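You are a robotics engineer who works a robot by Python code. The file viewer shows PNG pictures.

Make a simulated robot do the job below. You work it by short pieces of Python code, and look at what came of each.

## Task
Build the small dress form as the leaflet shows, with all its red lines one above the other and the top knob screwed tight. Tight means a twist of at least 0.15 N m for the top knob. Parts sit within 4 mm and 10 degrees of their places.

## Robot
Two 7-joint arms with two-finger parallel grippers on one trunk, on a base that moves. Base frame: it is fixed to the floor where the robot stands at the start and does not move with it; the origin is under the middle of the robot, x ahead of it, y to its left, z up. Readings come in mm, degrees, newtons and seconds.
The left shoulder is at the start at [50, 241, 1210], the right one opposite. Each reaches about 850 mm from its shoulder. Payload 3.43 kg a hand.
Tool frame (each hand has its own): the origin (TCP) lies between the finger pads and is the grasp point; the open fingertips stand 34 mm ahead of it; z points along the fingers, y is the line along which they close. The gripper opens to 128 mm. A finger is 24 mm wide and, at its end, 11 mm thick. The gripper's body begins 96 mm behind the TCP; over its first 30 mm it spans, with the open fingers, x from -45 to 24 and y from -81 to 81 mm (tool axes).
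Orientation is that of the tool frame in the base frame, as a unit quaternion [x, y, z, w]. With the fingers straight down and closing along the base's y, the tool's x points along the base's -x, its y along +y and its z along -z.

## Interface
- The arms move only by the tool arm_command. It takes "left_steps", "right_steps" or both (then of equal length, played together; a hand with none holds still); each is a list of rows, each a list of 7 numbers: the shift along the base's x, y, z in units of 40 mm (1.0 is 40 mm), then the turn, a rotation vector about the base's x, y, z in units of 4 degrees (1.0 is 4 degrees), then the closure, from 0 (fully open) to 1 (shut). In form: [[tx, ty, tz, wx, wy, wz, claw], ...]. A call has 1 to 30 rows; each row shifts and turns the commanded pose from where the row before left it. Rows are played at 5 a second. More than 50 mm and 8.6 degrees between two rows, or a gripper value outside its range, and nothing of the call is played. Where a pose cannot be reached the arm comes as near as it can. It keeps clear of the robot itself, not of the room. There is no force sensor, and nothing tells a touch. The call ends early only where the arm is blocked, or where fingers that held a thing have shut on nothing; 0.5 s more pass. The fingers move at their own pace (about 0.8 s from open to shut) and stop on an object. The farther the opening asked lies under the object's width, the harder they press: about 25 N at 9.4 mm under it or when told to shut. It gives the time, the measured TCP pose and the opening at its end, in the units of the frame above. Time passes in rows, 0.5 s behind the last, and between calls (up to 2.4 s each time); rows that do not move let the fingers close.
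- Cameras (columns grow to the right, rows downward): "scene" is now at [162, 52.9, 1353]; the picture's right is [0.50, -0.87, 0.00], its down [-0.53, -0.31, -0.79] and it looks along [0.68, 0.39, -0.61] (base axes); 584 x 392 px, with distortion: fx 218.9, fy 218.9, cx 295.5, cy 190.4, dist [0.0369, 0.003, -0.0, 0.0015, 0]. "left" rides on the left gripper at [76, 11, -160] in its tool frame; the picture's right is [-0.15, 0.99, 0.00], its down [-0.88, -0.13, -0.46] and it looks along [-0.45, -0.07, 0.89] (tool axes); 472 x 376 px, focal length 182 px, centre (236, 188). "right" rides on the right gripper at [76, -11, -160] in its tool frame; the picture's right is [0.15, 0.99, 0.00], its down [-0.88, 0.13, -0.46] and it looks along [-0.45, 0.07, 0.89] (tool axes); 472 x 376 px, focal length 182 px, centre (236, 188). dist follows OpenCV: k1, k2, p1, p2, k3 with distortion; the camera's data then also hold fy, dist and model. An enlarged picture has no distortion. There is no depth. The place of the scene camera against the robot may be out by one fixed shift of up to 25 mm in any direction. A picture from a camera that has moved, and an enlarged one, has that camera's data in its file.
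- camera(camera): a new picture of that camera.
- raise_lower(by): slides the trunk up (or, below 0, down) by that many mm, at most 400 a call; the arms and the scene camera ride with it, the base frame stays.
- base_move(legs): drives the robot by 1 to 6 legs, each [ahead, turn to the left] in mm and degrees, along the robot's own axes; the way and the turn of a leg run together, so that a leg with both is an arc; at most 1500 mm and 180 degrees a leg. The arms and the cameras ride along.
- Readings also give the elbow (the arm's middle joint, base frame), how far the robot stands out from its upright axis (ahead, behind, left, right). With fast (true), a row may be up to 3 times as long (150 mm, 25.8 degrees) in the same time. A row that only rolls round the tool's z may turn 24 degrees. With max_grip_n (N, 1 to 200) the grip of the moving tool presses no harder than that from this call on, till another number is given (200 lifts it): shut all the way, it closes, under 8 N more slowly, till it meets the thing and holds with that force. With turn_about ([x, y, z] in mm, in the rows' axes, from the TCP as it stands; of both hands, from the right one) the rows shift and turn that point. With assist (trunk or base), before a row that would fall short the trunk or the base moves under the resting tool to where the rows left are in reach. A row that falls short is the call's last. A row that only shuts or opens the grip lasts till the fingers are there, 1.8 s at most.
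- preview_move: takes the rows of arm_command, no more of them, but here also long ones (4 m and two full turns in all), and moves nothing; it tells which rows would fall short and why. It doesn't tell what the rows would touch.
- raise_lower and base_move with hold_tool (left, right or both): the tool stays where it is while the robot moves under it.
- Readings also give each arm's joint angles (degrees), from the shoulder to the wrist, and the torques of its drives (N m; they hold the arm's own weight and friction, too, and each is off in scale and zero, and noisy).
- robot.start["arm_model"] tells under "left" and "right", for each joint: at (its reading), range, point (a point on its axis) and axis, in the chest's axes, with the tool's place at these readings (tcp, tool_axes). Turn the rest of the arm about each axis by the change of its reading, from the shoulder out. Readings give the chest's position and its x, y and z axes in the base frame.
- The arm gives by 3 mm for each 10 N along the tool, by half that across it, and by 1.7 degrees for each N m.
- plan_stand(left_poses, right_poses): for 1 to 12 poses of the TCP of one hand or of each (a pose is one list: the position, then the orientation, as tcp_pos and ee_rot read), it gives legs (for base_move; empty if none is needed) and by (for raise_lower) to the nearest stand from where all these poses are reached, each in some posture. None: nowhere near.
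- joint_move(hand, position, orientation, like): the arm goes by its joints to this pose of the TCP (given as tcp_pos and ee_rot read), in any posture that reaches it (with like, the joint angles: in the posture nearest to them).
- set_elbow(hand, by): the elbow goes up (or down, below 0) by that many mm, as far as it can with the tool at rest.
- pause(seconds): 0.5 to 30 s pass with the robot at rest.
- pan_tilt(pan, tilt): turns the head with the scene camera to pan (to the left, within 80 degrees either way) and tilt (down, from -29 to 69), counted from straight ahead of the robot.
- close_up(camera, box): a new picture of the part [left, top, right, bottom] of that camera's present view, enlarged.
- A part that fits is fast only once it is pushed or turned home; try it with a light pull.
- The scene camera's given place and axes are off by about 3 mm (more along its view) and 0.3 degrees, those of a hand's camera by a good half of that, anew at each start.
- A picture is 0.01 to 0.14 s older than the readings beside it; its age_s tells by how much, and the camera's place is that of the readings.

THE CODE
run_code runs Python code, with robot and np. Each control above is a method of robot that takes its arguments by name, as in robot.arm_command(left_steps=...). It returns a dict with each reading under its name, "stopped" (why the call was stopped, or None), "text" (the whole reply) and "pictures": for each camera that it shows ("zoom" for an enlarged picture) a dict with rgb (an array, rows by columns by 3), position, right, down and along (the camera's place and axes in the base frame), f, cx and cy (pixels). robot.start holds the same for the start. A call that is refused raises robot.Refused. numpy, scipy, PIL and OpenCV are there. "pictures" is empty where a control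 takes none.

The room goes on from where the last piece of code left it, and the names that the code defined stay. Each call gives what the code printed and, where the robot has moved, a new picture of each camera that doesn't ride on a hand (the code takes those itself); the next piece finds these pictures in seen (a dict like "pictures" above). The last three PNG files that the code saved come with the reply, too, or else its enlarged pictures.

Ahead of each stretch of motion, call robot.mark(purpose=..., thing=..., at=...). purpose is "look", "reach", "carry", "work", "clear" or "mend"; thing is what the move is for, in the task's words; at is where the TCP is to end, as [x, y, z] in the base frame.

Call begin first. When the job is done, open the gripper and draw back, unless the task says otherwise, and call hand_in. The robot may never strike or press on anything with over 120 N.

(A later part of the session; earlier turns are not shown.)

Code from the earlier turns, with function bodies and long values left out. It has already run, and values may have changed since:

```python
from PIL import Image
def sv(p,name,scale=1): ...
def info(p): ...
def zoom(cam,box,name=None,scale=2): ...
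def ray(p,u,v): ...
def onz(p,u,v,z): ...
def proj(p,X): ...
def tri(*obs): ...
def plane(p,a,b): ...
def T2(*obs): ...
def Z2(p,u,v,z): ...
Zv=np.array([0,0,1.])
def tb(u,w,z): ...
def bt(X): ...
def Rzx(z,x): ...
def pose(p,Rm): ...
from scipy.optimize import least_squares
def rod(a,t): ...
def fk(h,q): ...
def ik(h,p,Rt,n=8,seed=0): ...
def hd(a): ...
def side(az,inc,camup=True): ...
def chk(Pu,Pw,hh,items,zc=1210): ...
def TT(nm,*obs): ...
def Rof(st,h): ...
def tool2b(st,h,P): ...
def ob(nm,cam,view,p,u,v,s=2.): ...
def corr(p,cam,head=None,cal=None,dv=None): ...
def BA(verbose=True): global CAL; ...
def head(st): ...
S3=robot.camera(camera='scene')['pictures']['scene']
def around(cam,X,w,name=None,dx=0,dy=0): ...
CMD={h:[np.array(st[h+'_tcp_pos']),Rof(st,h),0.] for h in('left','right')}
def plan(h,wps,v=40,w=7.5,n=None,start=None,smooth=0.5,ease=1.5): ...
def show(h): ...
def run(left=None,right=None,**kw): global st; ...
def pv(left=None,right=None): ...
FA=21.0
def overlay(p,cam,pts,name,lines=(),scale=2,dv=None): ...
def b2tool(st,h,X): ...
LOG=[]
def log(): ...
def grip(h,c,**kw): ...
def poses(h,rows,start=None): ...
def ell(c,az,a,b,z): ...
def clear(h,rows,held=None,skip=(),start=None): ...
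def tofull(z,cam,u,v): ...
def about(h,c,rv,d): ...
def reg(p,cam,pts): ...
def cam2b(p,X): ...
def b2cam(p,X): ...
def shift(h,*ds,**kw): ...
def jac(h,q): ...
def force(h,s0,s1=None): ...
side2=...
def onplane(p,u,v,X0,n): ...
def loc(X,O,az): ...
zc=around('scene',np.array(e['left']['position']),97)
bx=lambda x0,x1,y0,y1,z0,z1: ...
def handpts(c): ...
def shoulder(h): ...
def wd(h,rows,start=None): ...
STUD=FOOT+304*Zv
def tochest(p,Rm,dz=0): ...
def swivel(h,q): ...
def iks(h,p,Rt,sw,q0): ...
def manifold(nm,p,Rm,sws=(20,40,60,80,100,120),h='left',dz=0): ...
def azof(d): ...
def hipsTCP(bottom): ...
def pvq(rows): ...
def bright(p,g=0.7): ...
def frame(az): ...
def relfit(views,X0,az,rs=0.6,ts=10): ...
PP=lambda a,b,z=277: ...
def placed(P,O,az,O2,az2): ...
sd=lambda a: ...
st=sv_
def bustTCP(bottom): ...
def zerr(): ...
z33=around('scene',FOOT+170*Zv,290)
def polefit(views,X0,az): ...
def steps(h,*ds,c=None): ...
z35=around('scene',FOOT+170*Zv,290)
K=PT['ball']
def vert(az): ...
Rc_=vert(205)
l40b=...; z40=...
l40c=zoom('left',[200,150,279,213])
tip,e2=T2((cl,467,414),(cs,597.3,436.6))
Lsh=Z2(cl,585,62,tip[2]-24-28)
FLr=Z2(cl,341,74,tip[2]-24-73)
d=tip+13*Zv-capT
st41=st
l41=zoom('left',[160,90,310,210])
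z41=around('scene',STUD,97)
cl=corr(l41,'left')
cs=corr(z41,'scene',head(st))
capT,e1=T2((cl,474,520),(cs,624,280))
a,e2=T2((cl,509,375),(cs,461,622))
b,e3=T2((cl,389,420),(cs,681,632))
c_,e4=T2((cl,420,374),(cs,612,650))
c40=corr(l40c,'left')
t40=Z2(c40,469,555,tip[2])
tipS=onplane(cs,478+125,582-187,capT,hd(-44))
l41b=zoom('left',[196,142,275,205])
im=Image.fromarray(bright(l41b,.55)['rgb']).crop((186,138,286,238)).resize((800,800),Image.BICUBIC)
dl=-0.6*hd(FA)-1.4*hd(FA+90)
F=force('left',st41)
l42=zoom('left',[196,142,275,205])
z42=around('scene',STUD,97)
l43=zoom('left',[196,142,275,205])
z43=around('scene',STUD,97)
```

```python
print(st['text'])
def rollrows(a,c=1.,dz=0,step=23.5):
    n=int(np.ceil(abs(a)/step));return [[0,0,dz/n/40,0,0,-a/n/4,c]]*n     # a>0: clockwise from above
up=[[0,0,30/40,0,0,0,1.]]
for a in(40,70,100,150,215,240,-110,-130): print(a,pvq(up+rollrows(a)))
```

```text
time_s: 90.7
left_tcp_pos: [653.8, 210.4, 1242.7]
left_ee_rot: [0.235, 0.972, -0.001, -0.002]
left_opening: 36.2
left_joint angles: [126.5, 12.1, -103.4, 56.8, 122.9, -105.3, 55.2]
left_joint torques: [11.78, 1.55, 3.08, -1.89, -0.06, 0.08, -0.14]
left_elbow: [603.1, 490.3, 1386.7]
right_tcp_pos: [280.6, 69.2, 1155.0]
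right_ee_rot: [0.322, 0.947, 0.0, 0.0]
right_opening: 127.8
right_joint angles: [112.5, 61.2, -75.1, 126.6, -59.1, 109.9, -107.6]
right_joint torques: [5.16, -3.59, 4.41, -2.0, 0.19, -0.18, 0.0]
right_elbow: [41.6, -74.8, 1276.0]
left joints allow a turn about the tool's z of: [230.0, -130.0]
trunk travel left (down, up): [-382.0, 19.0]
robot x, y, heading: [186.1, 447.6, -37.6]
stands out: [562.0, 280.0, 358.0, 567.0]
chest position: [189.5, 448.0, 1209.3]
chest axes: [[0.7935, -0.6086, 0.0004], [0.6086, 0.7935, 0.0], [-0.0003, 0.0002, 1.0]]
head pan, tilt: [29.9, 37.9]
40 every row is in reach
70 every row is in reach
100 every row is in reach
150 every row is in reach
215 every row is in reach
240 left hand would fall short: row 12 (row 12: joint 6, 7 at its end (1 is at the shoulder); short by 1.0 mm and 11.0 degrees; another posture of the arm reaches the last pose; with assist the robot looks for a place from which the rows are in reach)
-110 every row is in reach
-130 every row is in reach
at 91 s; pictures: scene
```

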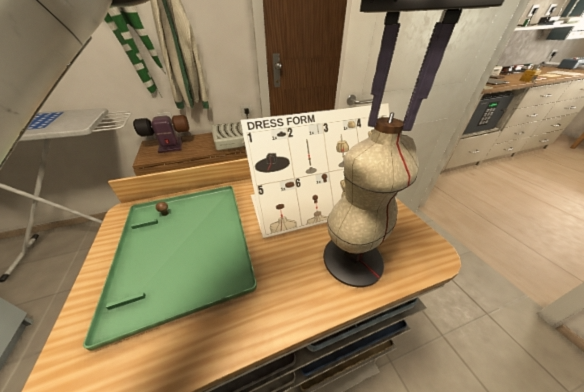

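```python
for dz in(50,70,85):
    print(dz,pvq([[0,0,dz/80,0,0,0,1.]]*2+rollrows(110,step=8)))
# camera housing in the tool frame, from two head pictures with different hand poses
def intool(p,s):
    sv_=corr(p,'scene',head(s));Rm=Rof(s,'left').inv();q=dict(sv_);q['position']=b2tool(s,'left',sv_['position'])
    for k in('right','down','along'): q[k]=Rm.apply(sv_[k])
    return q
byt={round(e['st']['time_s'],1):e['st'] for e in LOG};print(list(byt))
A=intool(z33,byt[70.3]);B=intool(z35,byt[75.2]);C=intool(zc,byt[30.8])
for nm,obs in dict(rear_top_front=[(A,232,97),(B,262,516),(C,497,596)],rear_low_front=[(A,238,187),(B,255,552),(C,496,641)],fore_top_front=[(A,330,73),(B,320,482),(C,654,482)],plug=[(A,186,75),(B,217,492),(C,390,530)]).items(): print(nm,T2(*obs))
s=byt[75.2];_,_,pp=fk('left',s['left_joint angles']);Rc=np.array(s['chest axes']).T;Wr=Rc@pp[5]+s['chest position'];F5=Rc@pp[4]+s['chest position'];ax=(F5-Wr)/np.linalg.norm(F5-Wr)
c=corr(S3,'scene',head(s));
for d_ in(60,80,100,120):
    X=Wr+ax*d_;n_=np.cross(ax,X-c['position']);n_/=np.linalg.norm(n_);print(d_,np.round(proj(c,np.array([X+35*n_,X,X-35*n_]))).tolist())
```

```text
50 every row is in reach
70 every row is in reach
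85 every row is in reach
[17.6, 18.8, 24.4, 25.3, 26.4, 27.9, 28.5, 29.1, 30.2, 30.8, 35.5, 38.2, 39.6, 40.4, 44.0, 49.7, 51.8, 56.0, 60.3, 63.8, 68.1, 70.3, 75.2, 80.4, 87.4, 88.5]
rear_top_front (array([  80.9,   -2.9, -184.9]), [1.2, 1.0, 0.4])
rear_low_front (array([  98.3,    2.9, -172.3]), [0.9, 0.9, 1.0])
fore_top_front (array([  69.7,   -4.5, -165.4]), [0.5, 0.9, 0.4])
plug (array([  81.2,   10.8, -189.1]), [1.0, 0.6, 0.7])
60 [[239.0, 182.0], [231.0, 149.0], [223.0, 113.0]]
80 [[227.0, 183.0], [219.0, 151.0], [210.0, 117.0]]
100 [[215.0, 183.0], [207.0, 153.0], [198.0, 120.0]]
120 [[205.0, 184.0], [197.0, 155.0], [188.0, 124.0]]
at 91 s; pictures: scene
```

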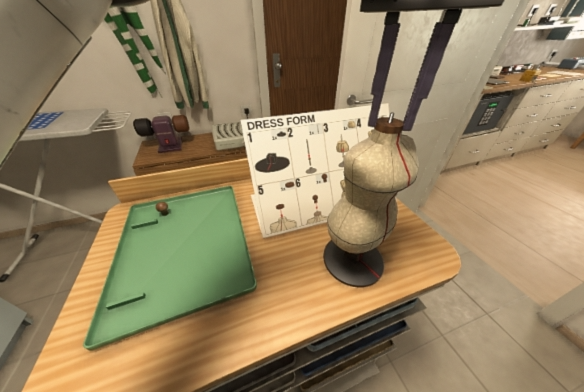

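```python
robot.mark(purpose='clear',thing='neck cap',at=(STUD+55*Zv).round(1).tolist())
capCMD=CMD['left'][0].copy()
grip('left',0.6)
z0_=st['chest position'][2];st=robot.raise_lower(by=19);print(st['chest position'],st['trunk travel left (down, up)'])
for h in CMD: CMD[h][0]=CMD[h][0]+19*Zv
show('left');e=log();st44=st
l44=zoom('left',[196,142,275,205]);sv(bright(l44),'a.png',2);z44=around('scene',STUD,97);sv(bright(z44),'b.png',2)
l44b=zoom('left',[160,70,335,210])
Gk=K+16*Zv+tb(-1,-.2,0)
p0=CMD['left'][0]
pl=plan('left',[(p0+22*Zv+8*hd(135),None,None),(STUD+80*hd(105)+58*Zv,vert(145),None),(tb(830,300,1210),vert(175),None),(tb(995,480,1020),Rc_,None),(Gk+42*Zv,Rc_,0.62)],v=44)
b=plan('left',[(Gk,None,None)],start=pl[1],n=1)
print(len(pl[0]),pvq(pl[0]+b[0]));clear('left',pl[0]+b[0])
```

```text
left t 91.6 tcp [ 685.7   60.  1240.3] err [0.8 0.2 1.5] [0.1 0.2 0. ] open 51.2 q [126.4, 12.5, -103.4, 57.6, 122.8, -104.9, 55.5] tq [14.39, 1.79, 3.83, -2.52, 0.07, -0.08, -0.12] elbow [ 696.1  347.9 1387.6] chest z 1209.2  
[189.3, 447.4, 1229.8] [-401.0, 0.0]
left t 92.5 tcp [ 685.1   60.8 1257.7] err [ 0.2  1.  -0.1] [0.1 0.2 0. ] open 51.2 q [126.2, 12.5, -103.3, 57.6, 122.6, -105.0, 55.6] tq [14.63, 1.32, 4.14, -3.06, 0.12, -0.21, -0.16] elbow [ 695.3  350.2 1404.9] chest z 1229.8  
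18 every row is in reach
{'leaf': [91, 100], 'foot': [303, 412], 'knob': [11, 100], 'pole': [18, 127], 'board': [74, 70], 'hips': [149, 266], 'bust': [26, 154], 'minz': [892, 1022]}
at 93 s; pictures: scene, a.png, b.png
```

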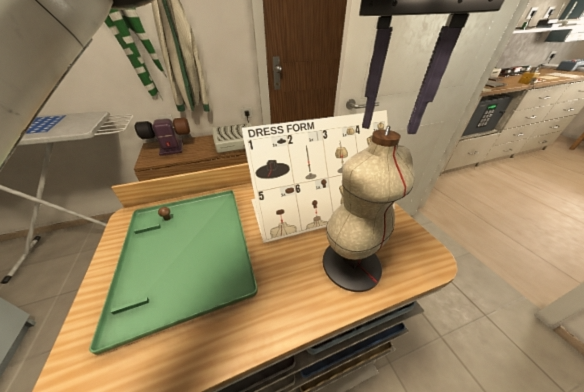

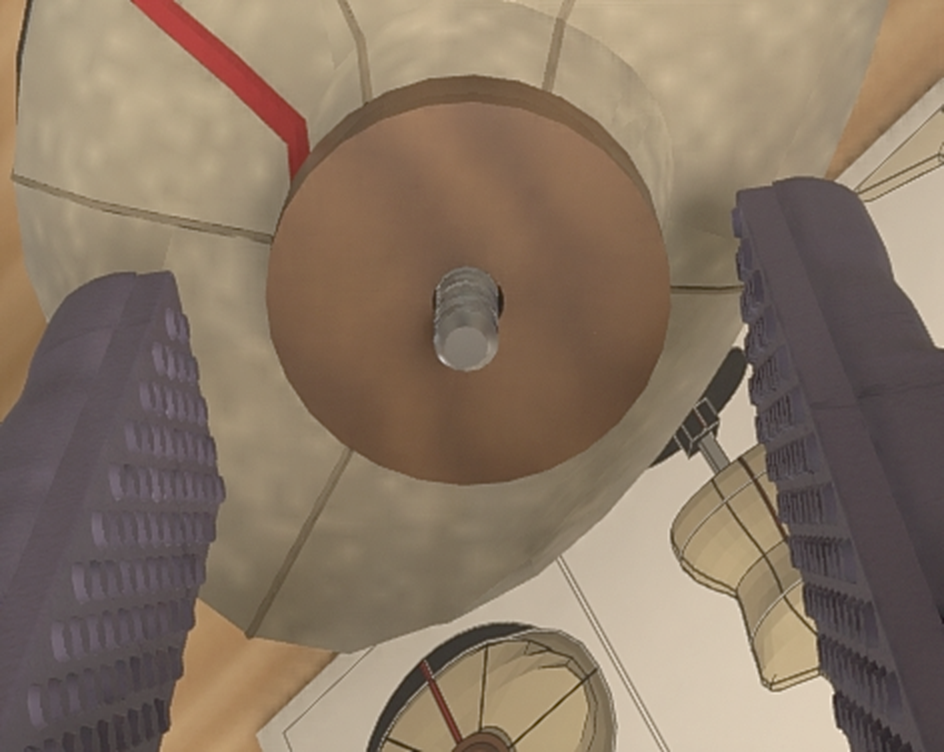

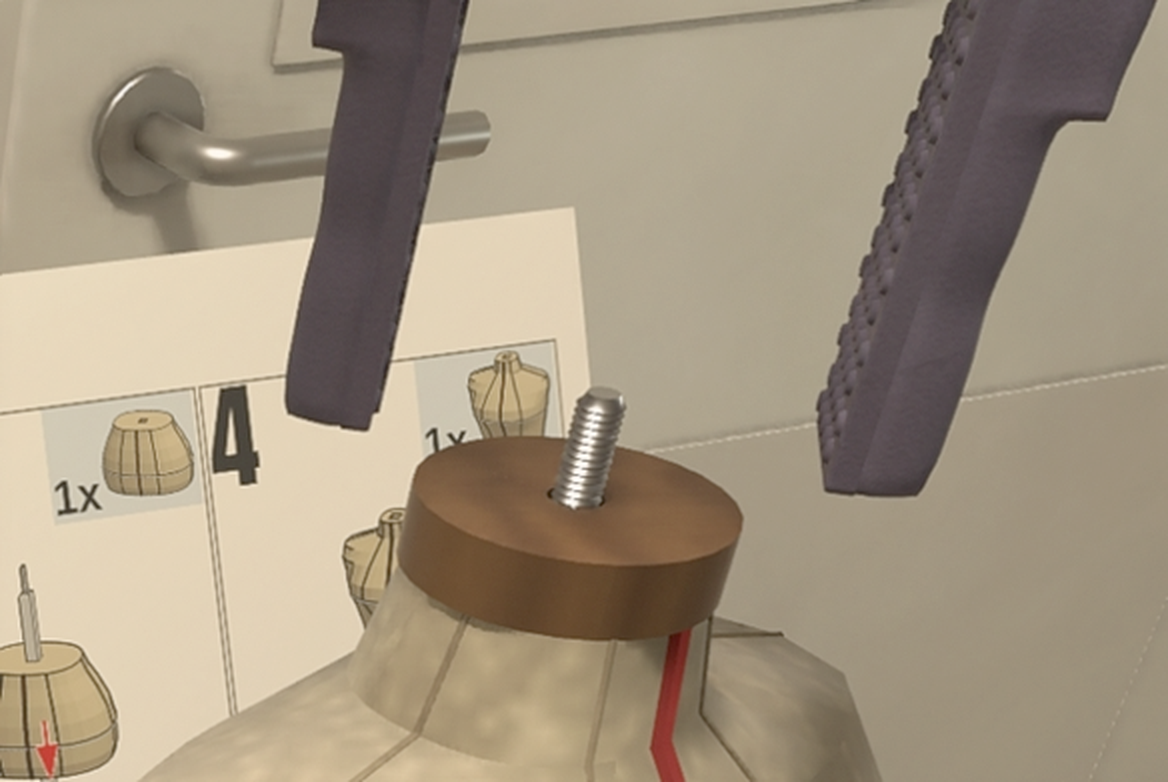

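```python
cl=corr(l44,'left');cs=corr(z44,'scene',head(st))
tip44,e0=T2((cl,465,346),(cs,604,394));a,e1=T2((cl,737,192),(cs,372,430));b,e2=T2((cl,175,271),(cs,826,492));h44,e3=T2((cl,468,300),(cs,577,497))
tipc=(a+b)/2-11.7*hd(140);print('stud',bt(tip44),'cap hole',bt(h44),'finger centre - stud',bt(tipc-tip44),e0,e1,e2,e3,'CMD',bt(CMD['left'][0]))
AX=CMD['left'][0]-(tipc-tip44);print('CMD that puts the fingertips centre on the stud tip',bt(AX))
robot.mark(purpose='reach',thing='top knob',at=Gk.round(1).tolist())
run(left=pl);e=log();st45=st
l45=zoom('left',[165,110,315,230]);overlay(bright(l45),'left',[K],'a.png')
z45=around('scene',K+10*Zv,97);overlay(bright(z45),'scene',[K],'b.png')
```

```text
stud [ 682.    60.1 1229.6] cap hole [ 682.4   59.8 1215.9] finger centre - stud [ 1.8 -1.4 -4.9] [0.5, 0.5] [0.6, 0.6] [0.8, 0.8] [0.6, 0.6] CMD [ 684.9   59.8 1257.8]
CMD that puts the fingertips centre on the stud tip [ 683.1   61.2 1262.7]
left t 96.6 tcp [1006.5  492.3  970.9] err [0.1 0.7 2.5] [0.2 0.3 0. ] open 48.2 q [116.2, 84.2, -123.7, 75.0, 94.4, -83.6, 65.2] tq [7.57, -5.43, 5.76, -0.27, -0.08, -0.07, -0.11] elbow [ 764.4  668.9 1238.1] chest z 1229.7
at 97 s; pictures: scene, a.png, b.png
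```

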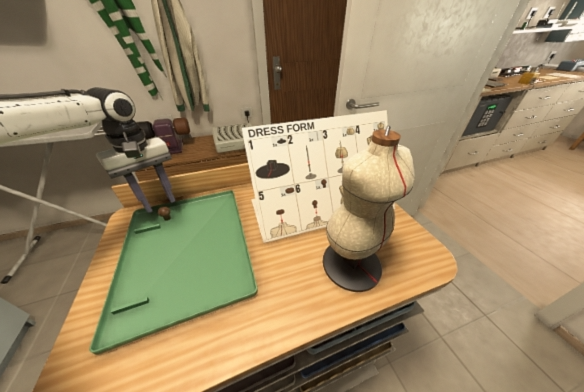

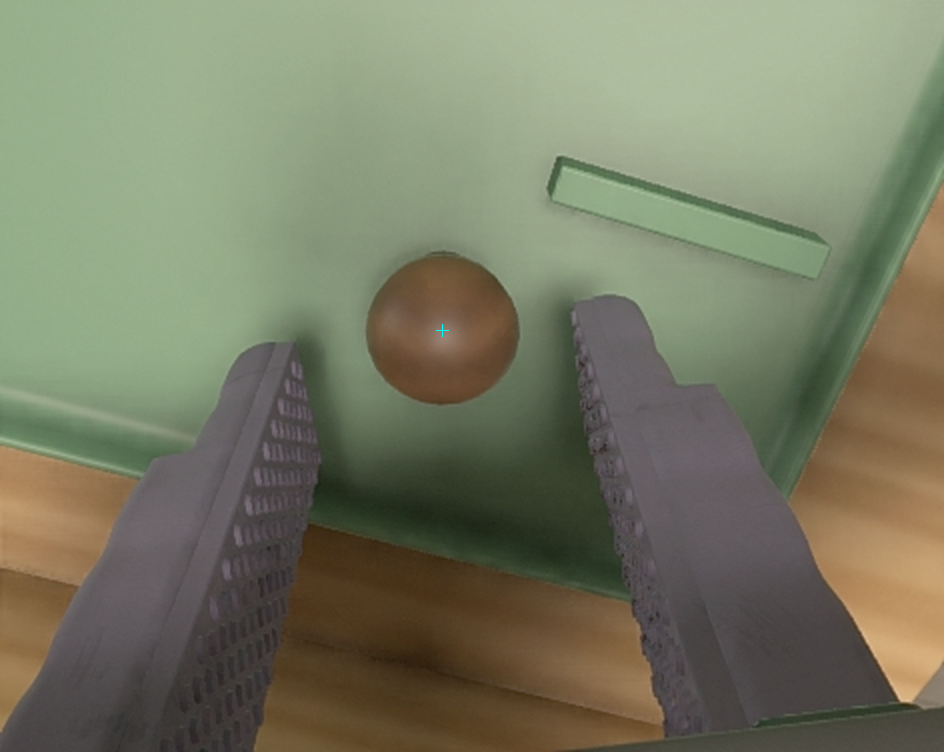

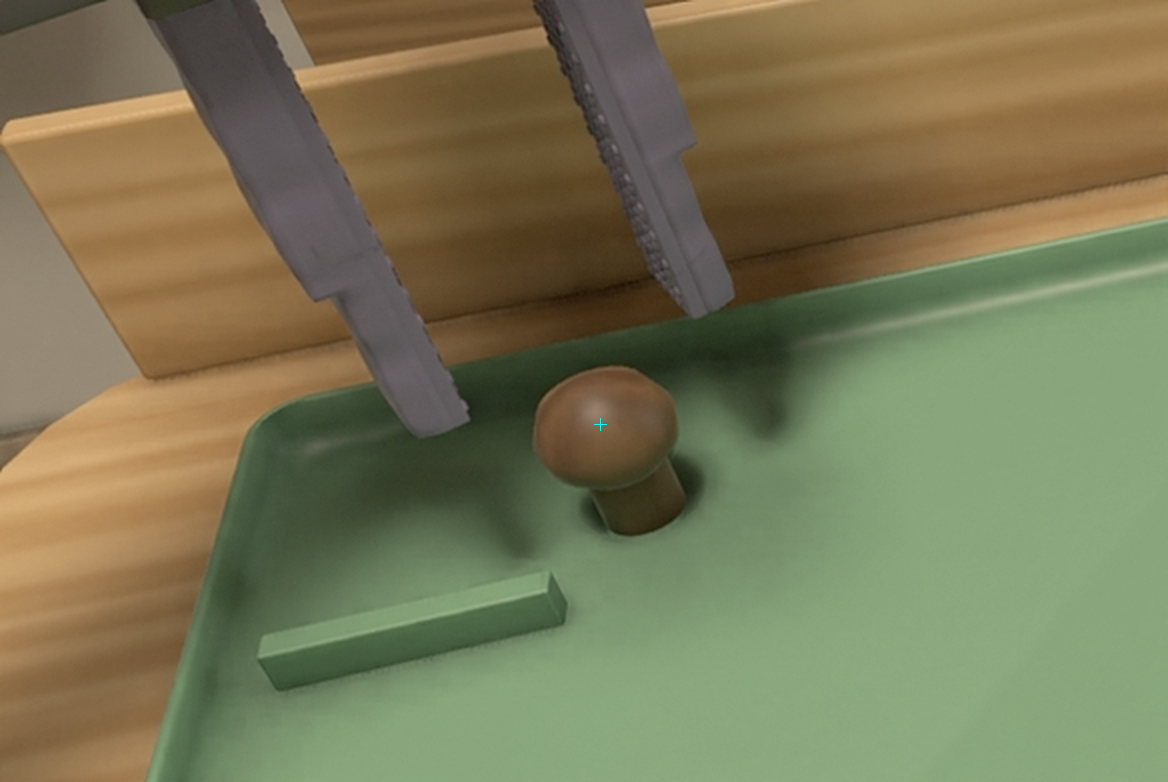

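```python
cl=reg(l45,'left',[(K,(443,329))]);cs=reg(z45,'scene',[(K,(606,427))])
a,e1=T2((cl,574,304),(cs,469,419));b,e2=T2((cl,294,342),(cs,695,318))
tipc=(a+b)/2-11.7*hd(205);print(bt(tipc-K),e1,e2,np.linalg.norm(a-b))
d=K-tipc;d[2]=np.clip(-18+d[2],-45,-40);d[:2]=np.clip(d[:2],-2,2);print(bt(d))
run(left=shift('left',d,n=3));st46=st
l46=zoom('left',[196,156,275,219]);sv(bright(l46),'a.png',2)
z46=around('scene',K+10*Zv,97);sv(bright(z46),'b.png',2)
```

```text
reg left [ 0.2 -1.2] [0. 0.]
reg scene [5.1 2.7] [0. 0.]
[ 1.7  0.5 25.4] [0.1, 0.1] [0.0, 0.0] 50.381147267604
[ -1.7  -0.5 -43.4]
left t 97.6 tcp [1005.3  491.5  929. ] err [0.6 0.3 4. ] [0.2 0.1 0.1] open 48.2 q [109.9, 83.2, -125.4, 74.7, 96.4, -75.9, 65.3] tq [7.61, -4.2, 5.59, -0.61, 0.03, -0.01, -0.18] elbow [ 767.6  667.5 1236.3] chest z 1229.7
at 98 s; pictures: scene, a.png, b.png
```

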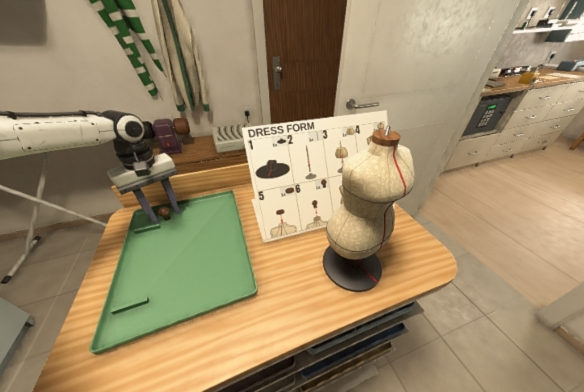

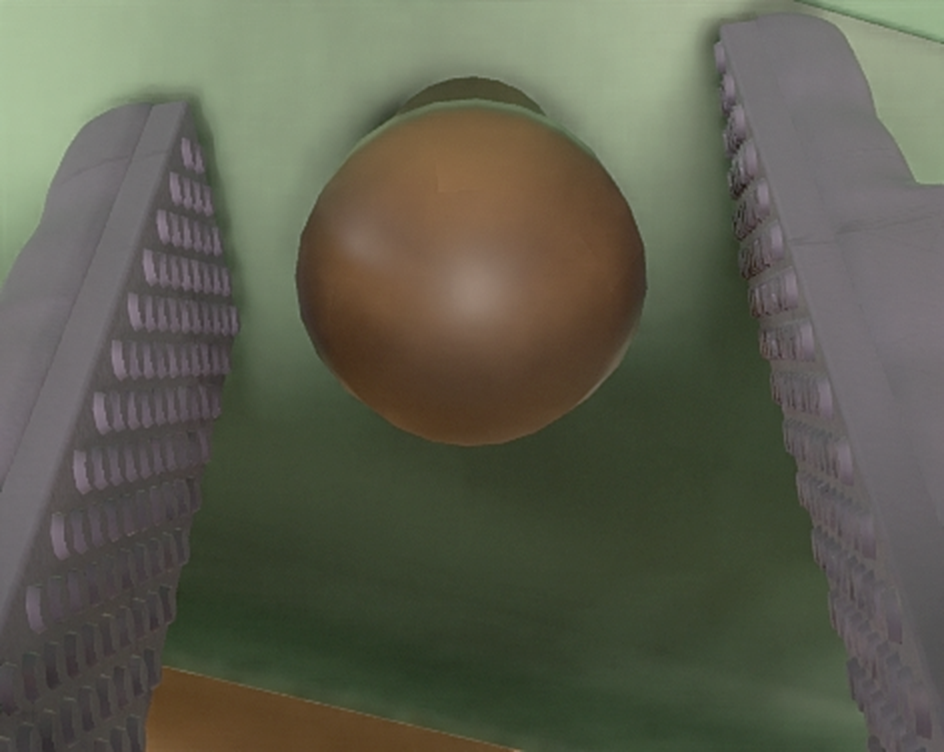

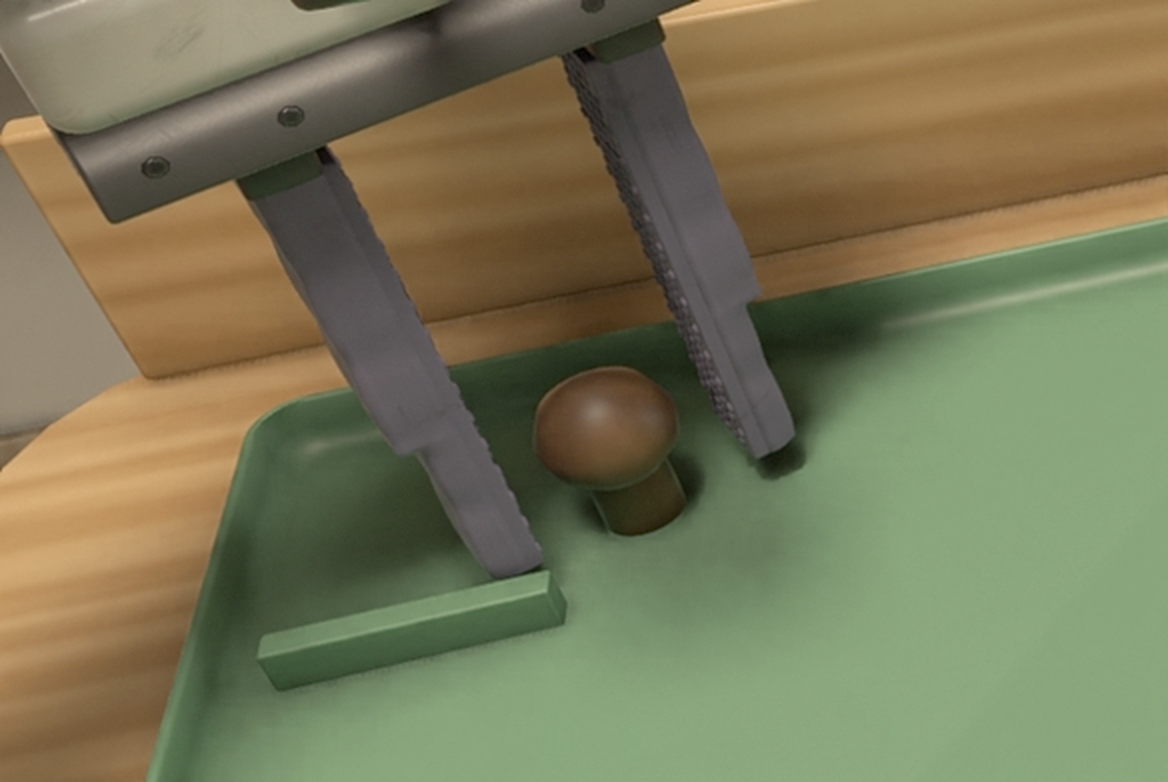

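```python
cl=reg(l46,'left',[(K,(472,273))]);cs=reg(z46,'scene',[(K,(606,427))])
a,e1=T2((cl,720,27),(cs,543,562));b,e2=T2((cl,188,99),(cs,758,459))
tipc=(a+b)/2-11.7*hd(205);off=Rc_.inv().apply(K-tipc);print('ball from the fingertips centre, tool axes',off,e1,e2)
if abs(off[1])<1.0 and abs(off[0])<1.5:
    grip('left',1.0);l47=zoom('left',[196,156,275,219]);z47=around('scene',K+10*Zv,97)
    Gk=CMD['left'][0].copy()
    robot.mark(purpose='carry',thing='top knob',at=(AX+8*Zv).round(1).tolist())
    run(left=shift('left',15*Zv,n=2));l48=zoom('left',[196,156,275,219]);z48=around('scene',K+10*Zv,97)
    side2([bright(p) for p in(l46,l47,l48)],'a.png');side2([bright(p) for p in(z47,z48)],'b.png',1.3)
```

```text
reg left [-12.2  -8.5] [0. 0.]
reg scene [5.1 2.7] [0. 0.]
ball from the fingertips centre, tool axes [ -1.56312876  -0.20919768 -18.4363601 ] [0.1, 0.1] [0.1, 0.1]
at 98 s; pictures: none, as the robot has not moved
```

```python
run(left=steps('left',1.4*hd(25),0*Zv,0*Zv,0*Zv,c=1.0));l47=zoom('left',[196,156,275,219]);z47=around('scene',K+10*Zv,97)
Gk=CMD['left'][0].copy()
if 24<st['left_opening']<31:
    robot.mark(purpose='carry',thing='top knob',at=(AX+8*Zv).round(1).tolist())
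    run(left=shift('left',15*Zv,n=2));l48=zoom('left',[196,156,275,219]);z48=around('scene',K+10*Zv,97)
    side2([bright(p) for p in(l46,l47,l48)],'a.png');side2([bright(p) for p in(z47,z48)],'b.png',1.3)
```

```text
left t 98.7 tcp [1006.6  491.1  926.7] err [ 0.7 -0.7  1.7] [0.1 0.2 0.1] open 29.1 q [109.7, 83.0, -125.4, 74.1, 96.7, -75.8, 65.0] tq [7.07, -5.18, 5.3, -0.78, 0.03, -0.11, -0.14] elbow [ 768.2  663.5 1236.7] chest z 1229.7  
left t 99.6 tcp [1006.3  494.   943.2] err [0.3 2.2 3.2] [0.1 0.1 0.1] open 29.1 q [111.2, 83.7, -123.9, 74.6, 95.6, -78.6, 65.0] tq [6.66, -5.57, 5.24, -0.73, 0.1, 0.02, -0.19] elbow [ 766.6  663.3 1239.3] chest z 1229.7
at 100 s; pictures: scene, a.png, b.png
```

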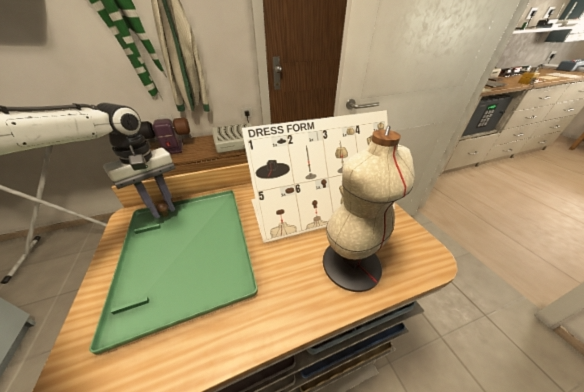

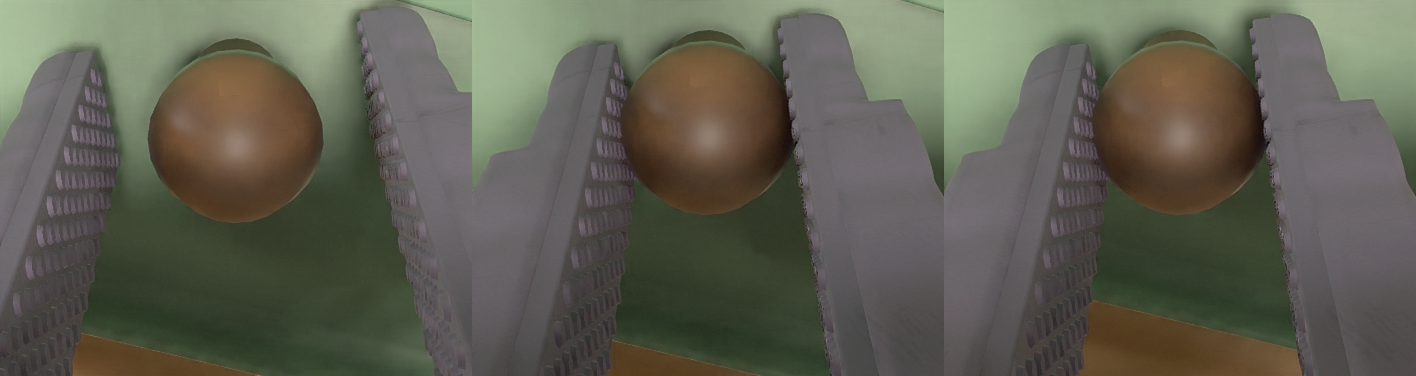

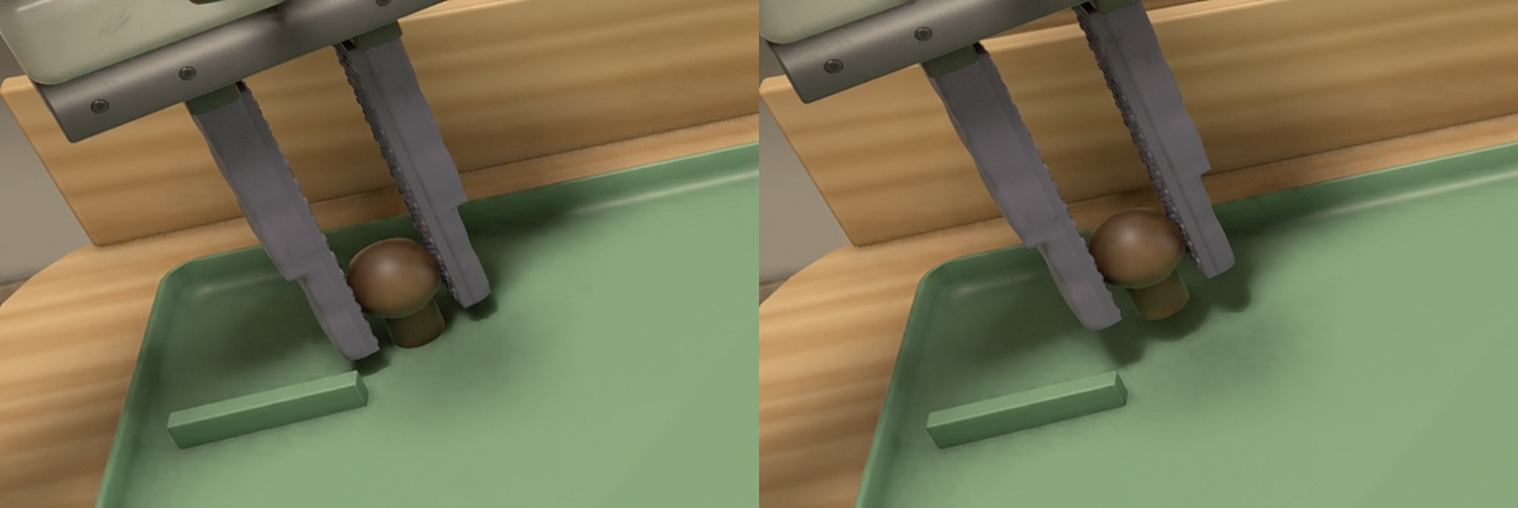

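```python
Rk=vert(165);hov=AX+15.7*Zv
pl=plan('left',[(Gk+90*Zv,None,None),(tb(810,300,1230),vert(182),None),(hov+60*hd(90)+14*Zv,vert(168),None),(hov+6*Zv+4*hd(90),Rk,None),(hov,Rk,None)],v=42)
t=pvq(pl[0]);print(len(pl[0]),t);clear('left',pl[0],np.array([[9*np.cos(a),9*np.sin(a),43] for a in np.arange(0,6.3,.5)]))
if t.startswith('every'):
    run(left=pl);e=log();st49=st
    l49=zoom('left',[196,156,275,219]);side2([bright(l48),bright(l49)],'c.png')
    l49b=zoom('left',[196,135,275,198]);sv(bright(l49b),'a.png',2)
    z49=around('scene',STUD+8*Zv,97);sv(bright(z49),'b.png',2)
```

```text
19 every row is in reach
{'leaf': [125, 110, 128], 'foot': [320, 421, 311], 'knob': [1, 119, 1], 'pole': [18, 144, 8], 'board': [84, 87, 91], 'hips': [166, 279, 157], 'bust': [42, 165, 33], 'minz': [911, 1041, 902]}
left t 104.0 tcp [ 684.8   61.4 1280.7] err [1.7 0.2 2.3] [ 0.1 -0.  -0.3] open 29.1 q [127.0, 10.9, -101.3, 53.6, 121.9, -108.5, 79.2] tq [13.9, 1.06, 3.88, -2.84, 0.0, -0.19, -0.18] elbow [ 685.9  344.9 1409.6] chest z 1229.8
at 104 s; pictures: scene, c.png, a.png, b.png
```

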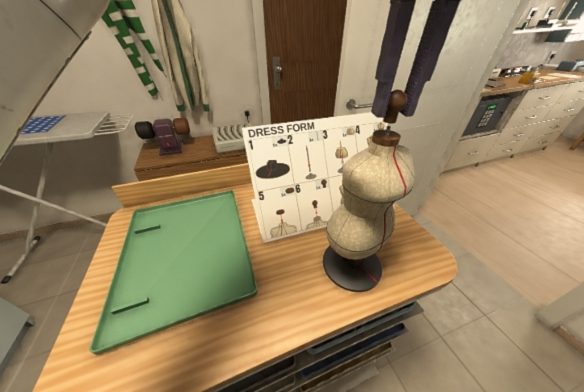

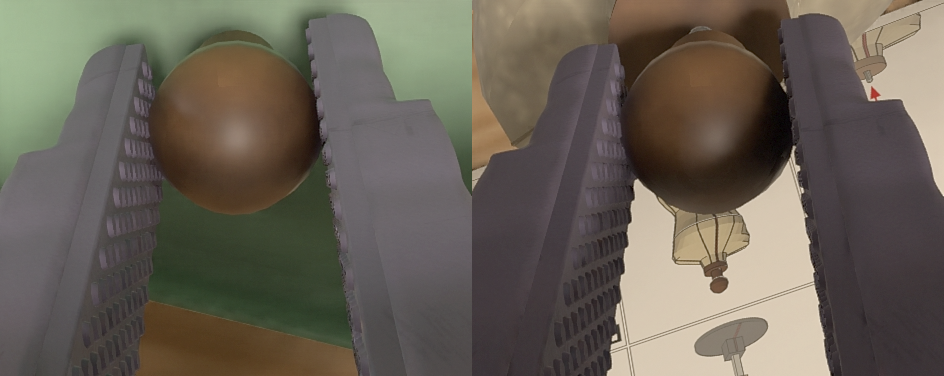

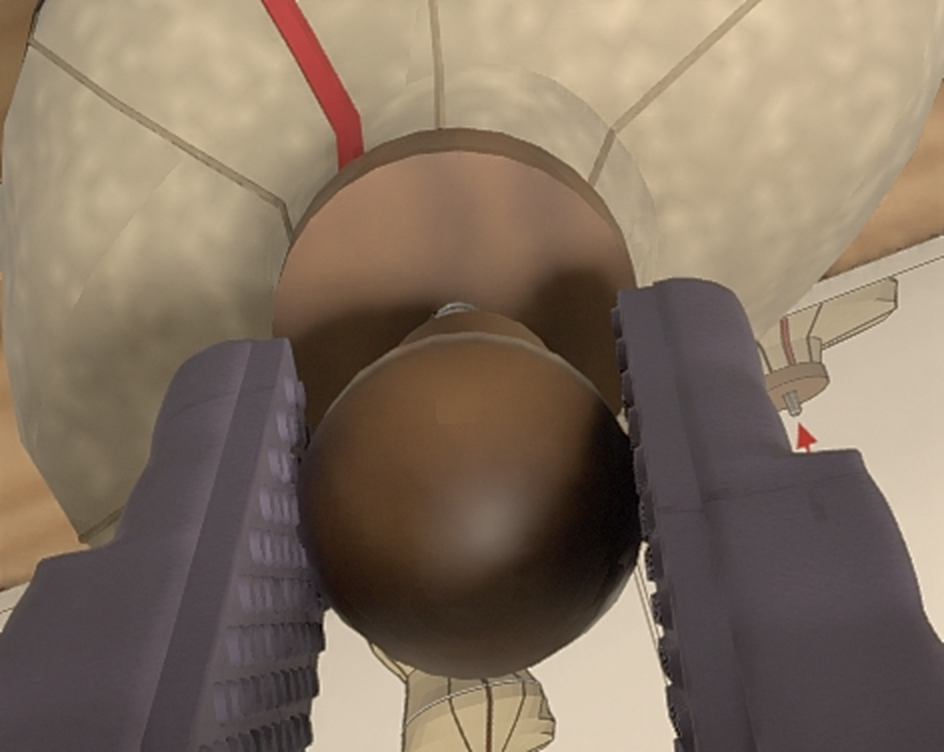

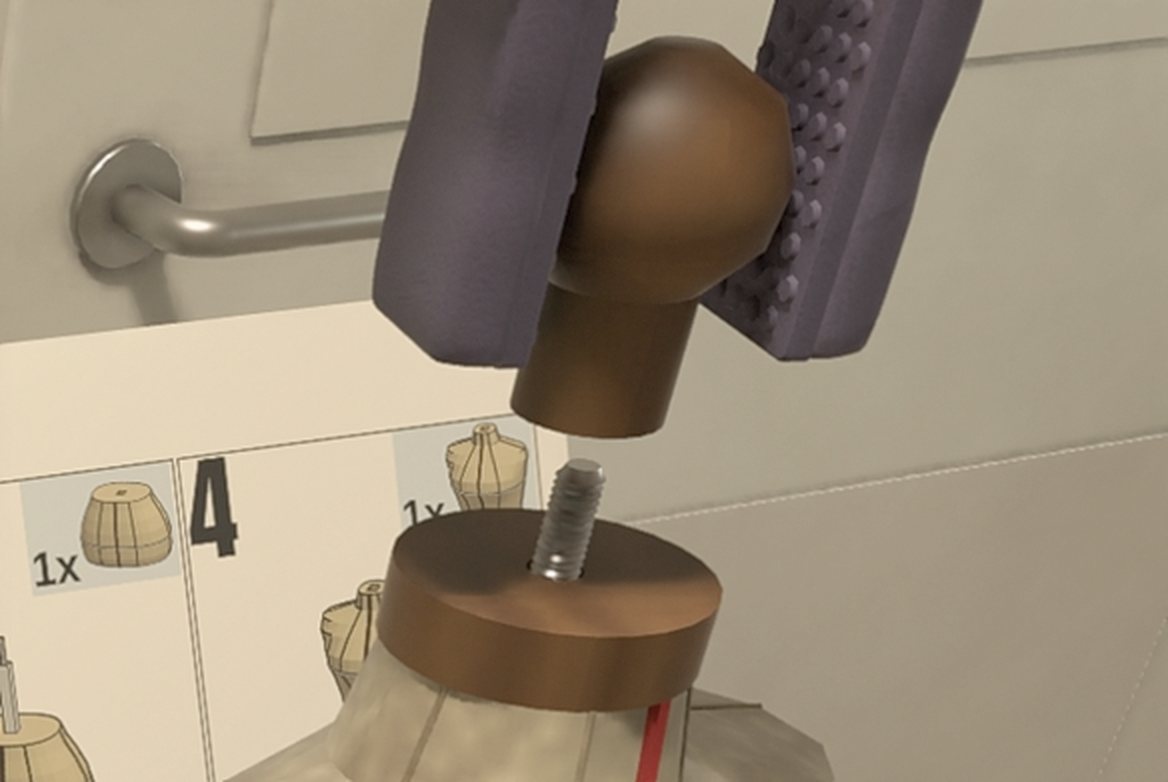

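```python
def circfit(views,r,X0):
    t=np.linspace(0,2*np.pi,721);Cc=np.stack([np.cos(t),np.sin(t),0*t],1)
    def f(x):
        res=[(x[3]-r)/0.15]
        for c,uvs in views:
            q=(proj(c,x[:3]+x[3]*Cc)+.25)*2
            for uv in uvs:
                i=int(np.argmin(((q[:-1]-uv)**2).sum(1)));d=q[i+1]-q[i];res.append(float((d[0]*(uv[1]-q[i,1])-d[1]*(uv[0]-q[i,0]))/np.linalg.norm(d)))
        return np.array(res)
    s=least_squares(f,np.r_[X0,r],diff_step=1e-5);print('circle',bt(s.x[:3]),round(s.x[3],2),'rms px',round(float(np.sqrt((s.fun**2).mean())),1));return s.x[:3]
cs=reg(z49,'scene',[(tip44,(585,464)),(h44,(556,569))]);cl=corr(l49b,'left')
capL=[(273,330),(281,280),(303,234),(345,187),(400,160),(455,151),(520,161),(572,190),(612,238),(634,288)]
P_=np.array([Z2(cl,u,v,h44[2]) for u,v in capL]);s=least_squares(lambda x:np.linalg.norm(P_[:,:2]-x,axis=1)-20,h44[:2]);print(bt(np.r_[s.x,h44[2]]-h44),s.fun.std())
cl['position']=cl['position']-np.r_[s.x-h44[:2],0]
kb=circfit([(cl,[(402,343),(435,318),(472,310),(510,317),(545,345)]),(cs,[(511,404),(540,425),(590,436),(630,437),(662,426)])],8.9,tip44+7*Zv)
print('knob bottom - stud tip',bt(kb-tip44),'ball',bt(Z2(cl,471,506,kb[2]+27)-tip44),'by head',np.round((onplane(cs,587,415,tip44,hd(-44))-tip44)@frame(-44),1))
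```

```text
reg scene [ 5.3 -0.1] [0.2 0.9]
[ 1.7 -0.5  0. ] 0.2268629647123137
circle [ 682.1   61.8 1236.6] 8.91 rms px 0.5
knob bottom - stud tip [0.1 1.7 7. ] ball [ 0.   1.5 34. ] by head [0.  1.2 6.1]
at 104 s; pictures: none, as the robot has not moved
```

```python
st=robot.set_elbow(hand='left',by=35);show('left')
run(left=steps('left',tb(-.1,-1.6,-2),-2.6*Zv));e=log();st50=st
l50=zoom('left',[196,135,275,198]);sv(bright(l50),'a.png',2)
z50=around('scene',STUD+8*Zv,97);sv(bright(z50),'b.png',2)
```

```text
left t 105.1 tcp [ 684.6   61.5 1280.7] err [1.5 0.3 2.3] [ 0.2 -0.1 -0.3] open 29.1 q [136.1, 7.4, -122.2, 53.8, 139.5, -101.0, 72.7] tq [13.36, 1.78, 3.03, -4.3, -0.03, -0.18, -0.09] elbow [ 660.3  352.6 1444.5] chest z 1230.1  
left t 105.9 tcp [ 683.6   60.6 1276. ] err [0.6 0.9 2.2] [ 0.2 -0.1 -0.3] open 29.1 q [134.4, 8.2, -119.2, 54.3, 136.7, -101.2, 74.1] tq [13.37, 2.27, 3.16, -4.07, 0.01, -0.2, -0.11] elbow [ 666.9  350.6 1439.2] chest z 1229.9
at 106 s; pictures: scene, a.png, b.png
```

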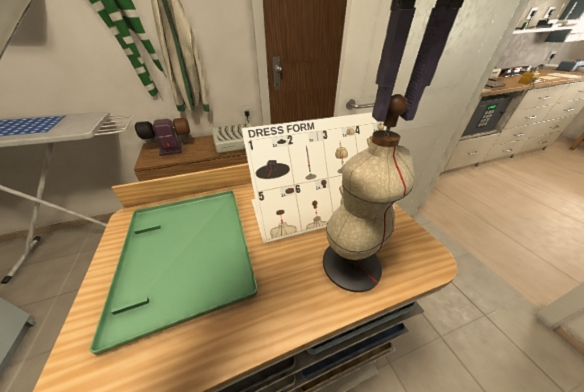

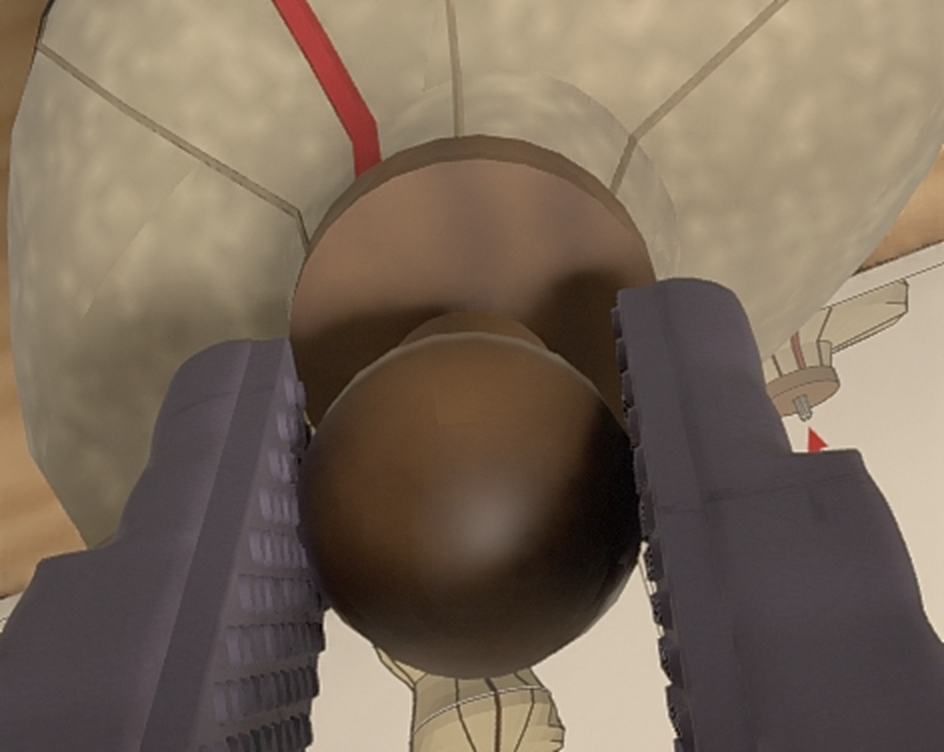

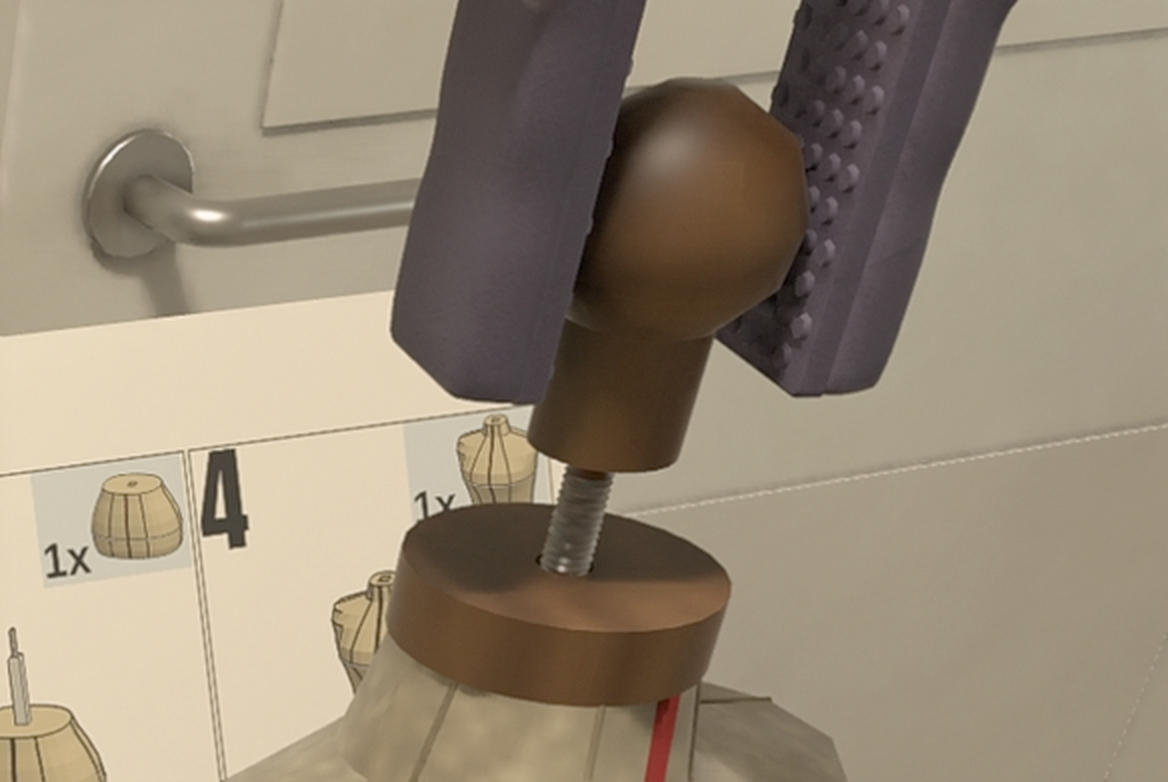

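```python
BOX=[340,92,437,157]
def shot(): return zoom('scene',BOX)
s50=shot()
run(left=steps('left',tb(.2,.5,-1.5),-2.5*Zv,-2.5*Zv));print(force('left',st50));s51=shot();l51=zoom('left',[196,135,275,198])
side2([bright(s50),bright(s51)],'a.png',1.3);side2([bright(l50),bright(l51)],'b.png',1.3)
```

```text
left t 106.8 tcp [ 684.6   61.4 1268.7] err [1.4 1.3 1.4] [ 0.1 -0.  -0.1] open 29.1 q [134.2, 8.8, -119.2, 55.9, 136.4, -100.1, 74.7] tq [14.19, 2.16, 2.95, -3.78, 0.07, -0.11, -0.16] elbow [ 669.9  352.7 1438.9] chest z 1229.9  
[-0.2 -0.2  0.4]
at 107 s; pictures: scene, a.png, b.png
```

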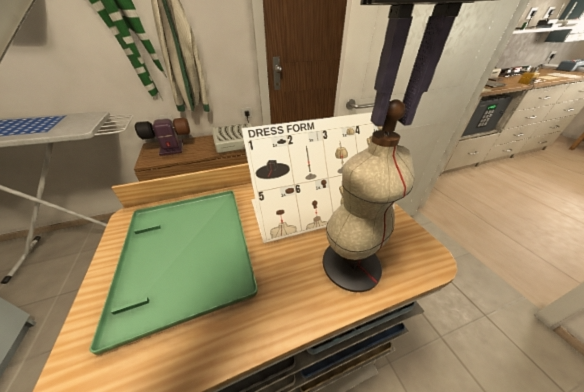

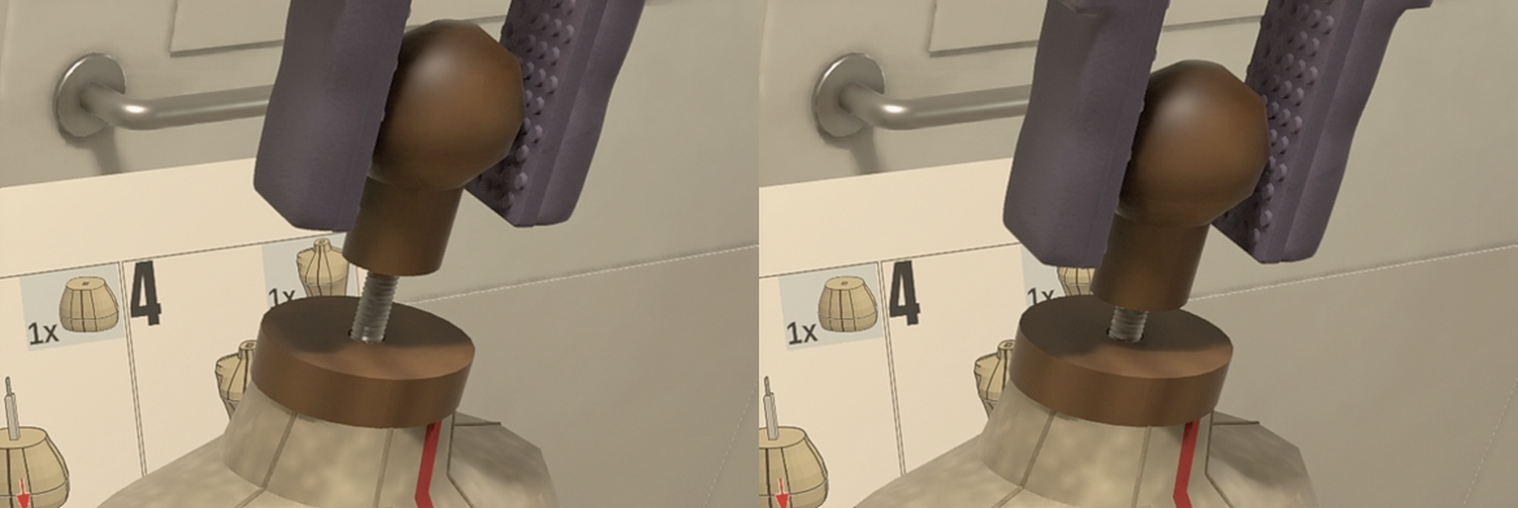

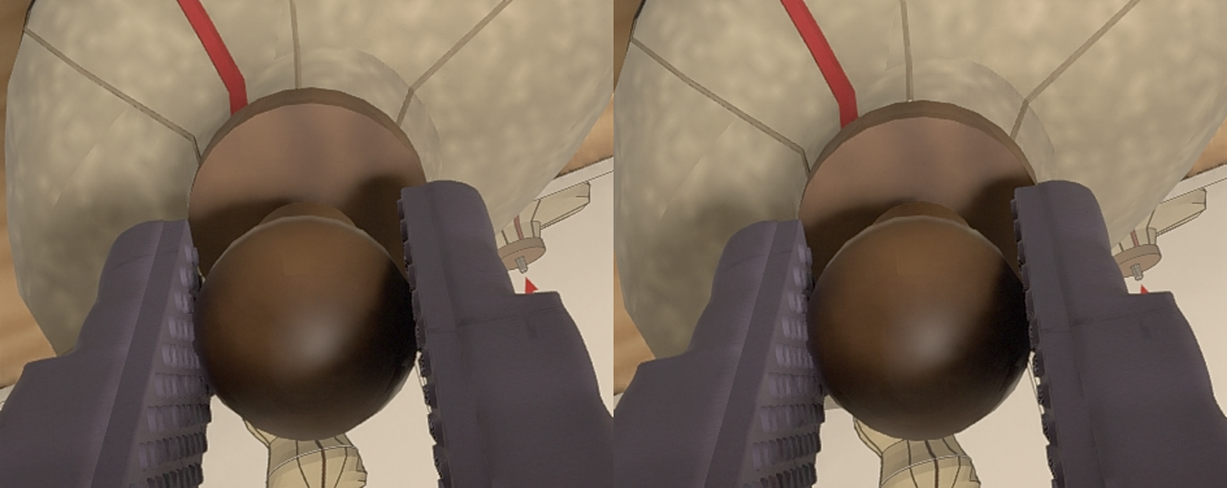

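```python
st51=st
run(left=steps('left',-3*Zv,-3*Zv));print(force('left',st51));s52=shot();l52=zoom('left',[196,135,275,198])
side2([bright(s51),bright(s52)],'a.png',1.3);sv(bright(s52),'b.png',2)
```

```text
left t 107.5 tcp [ 683.2   60.4 1263.7] err [-0.1  0.3  2.4] [ 0.1 -0.  -0.3] open 29.1 q [134.0, 9.3, -119.2, 57.2, 136.2, -99.3, 75.1] tq [12.92, 1.86, 2.86, -3.64, 0.01, -0.09, -0.15] elbow [ 671.9  353.4 1434.7] chest z 1229.9  
[ 0.1 -0.2 -1.9]
at 108 s; pictures: scene, a.png, b.png
```

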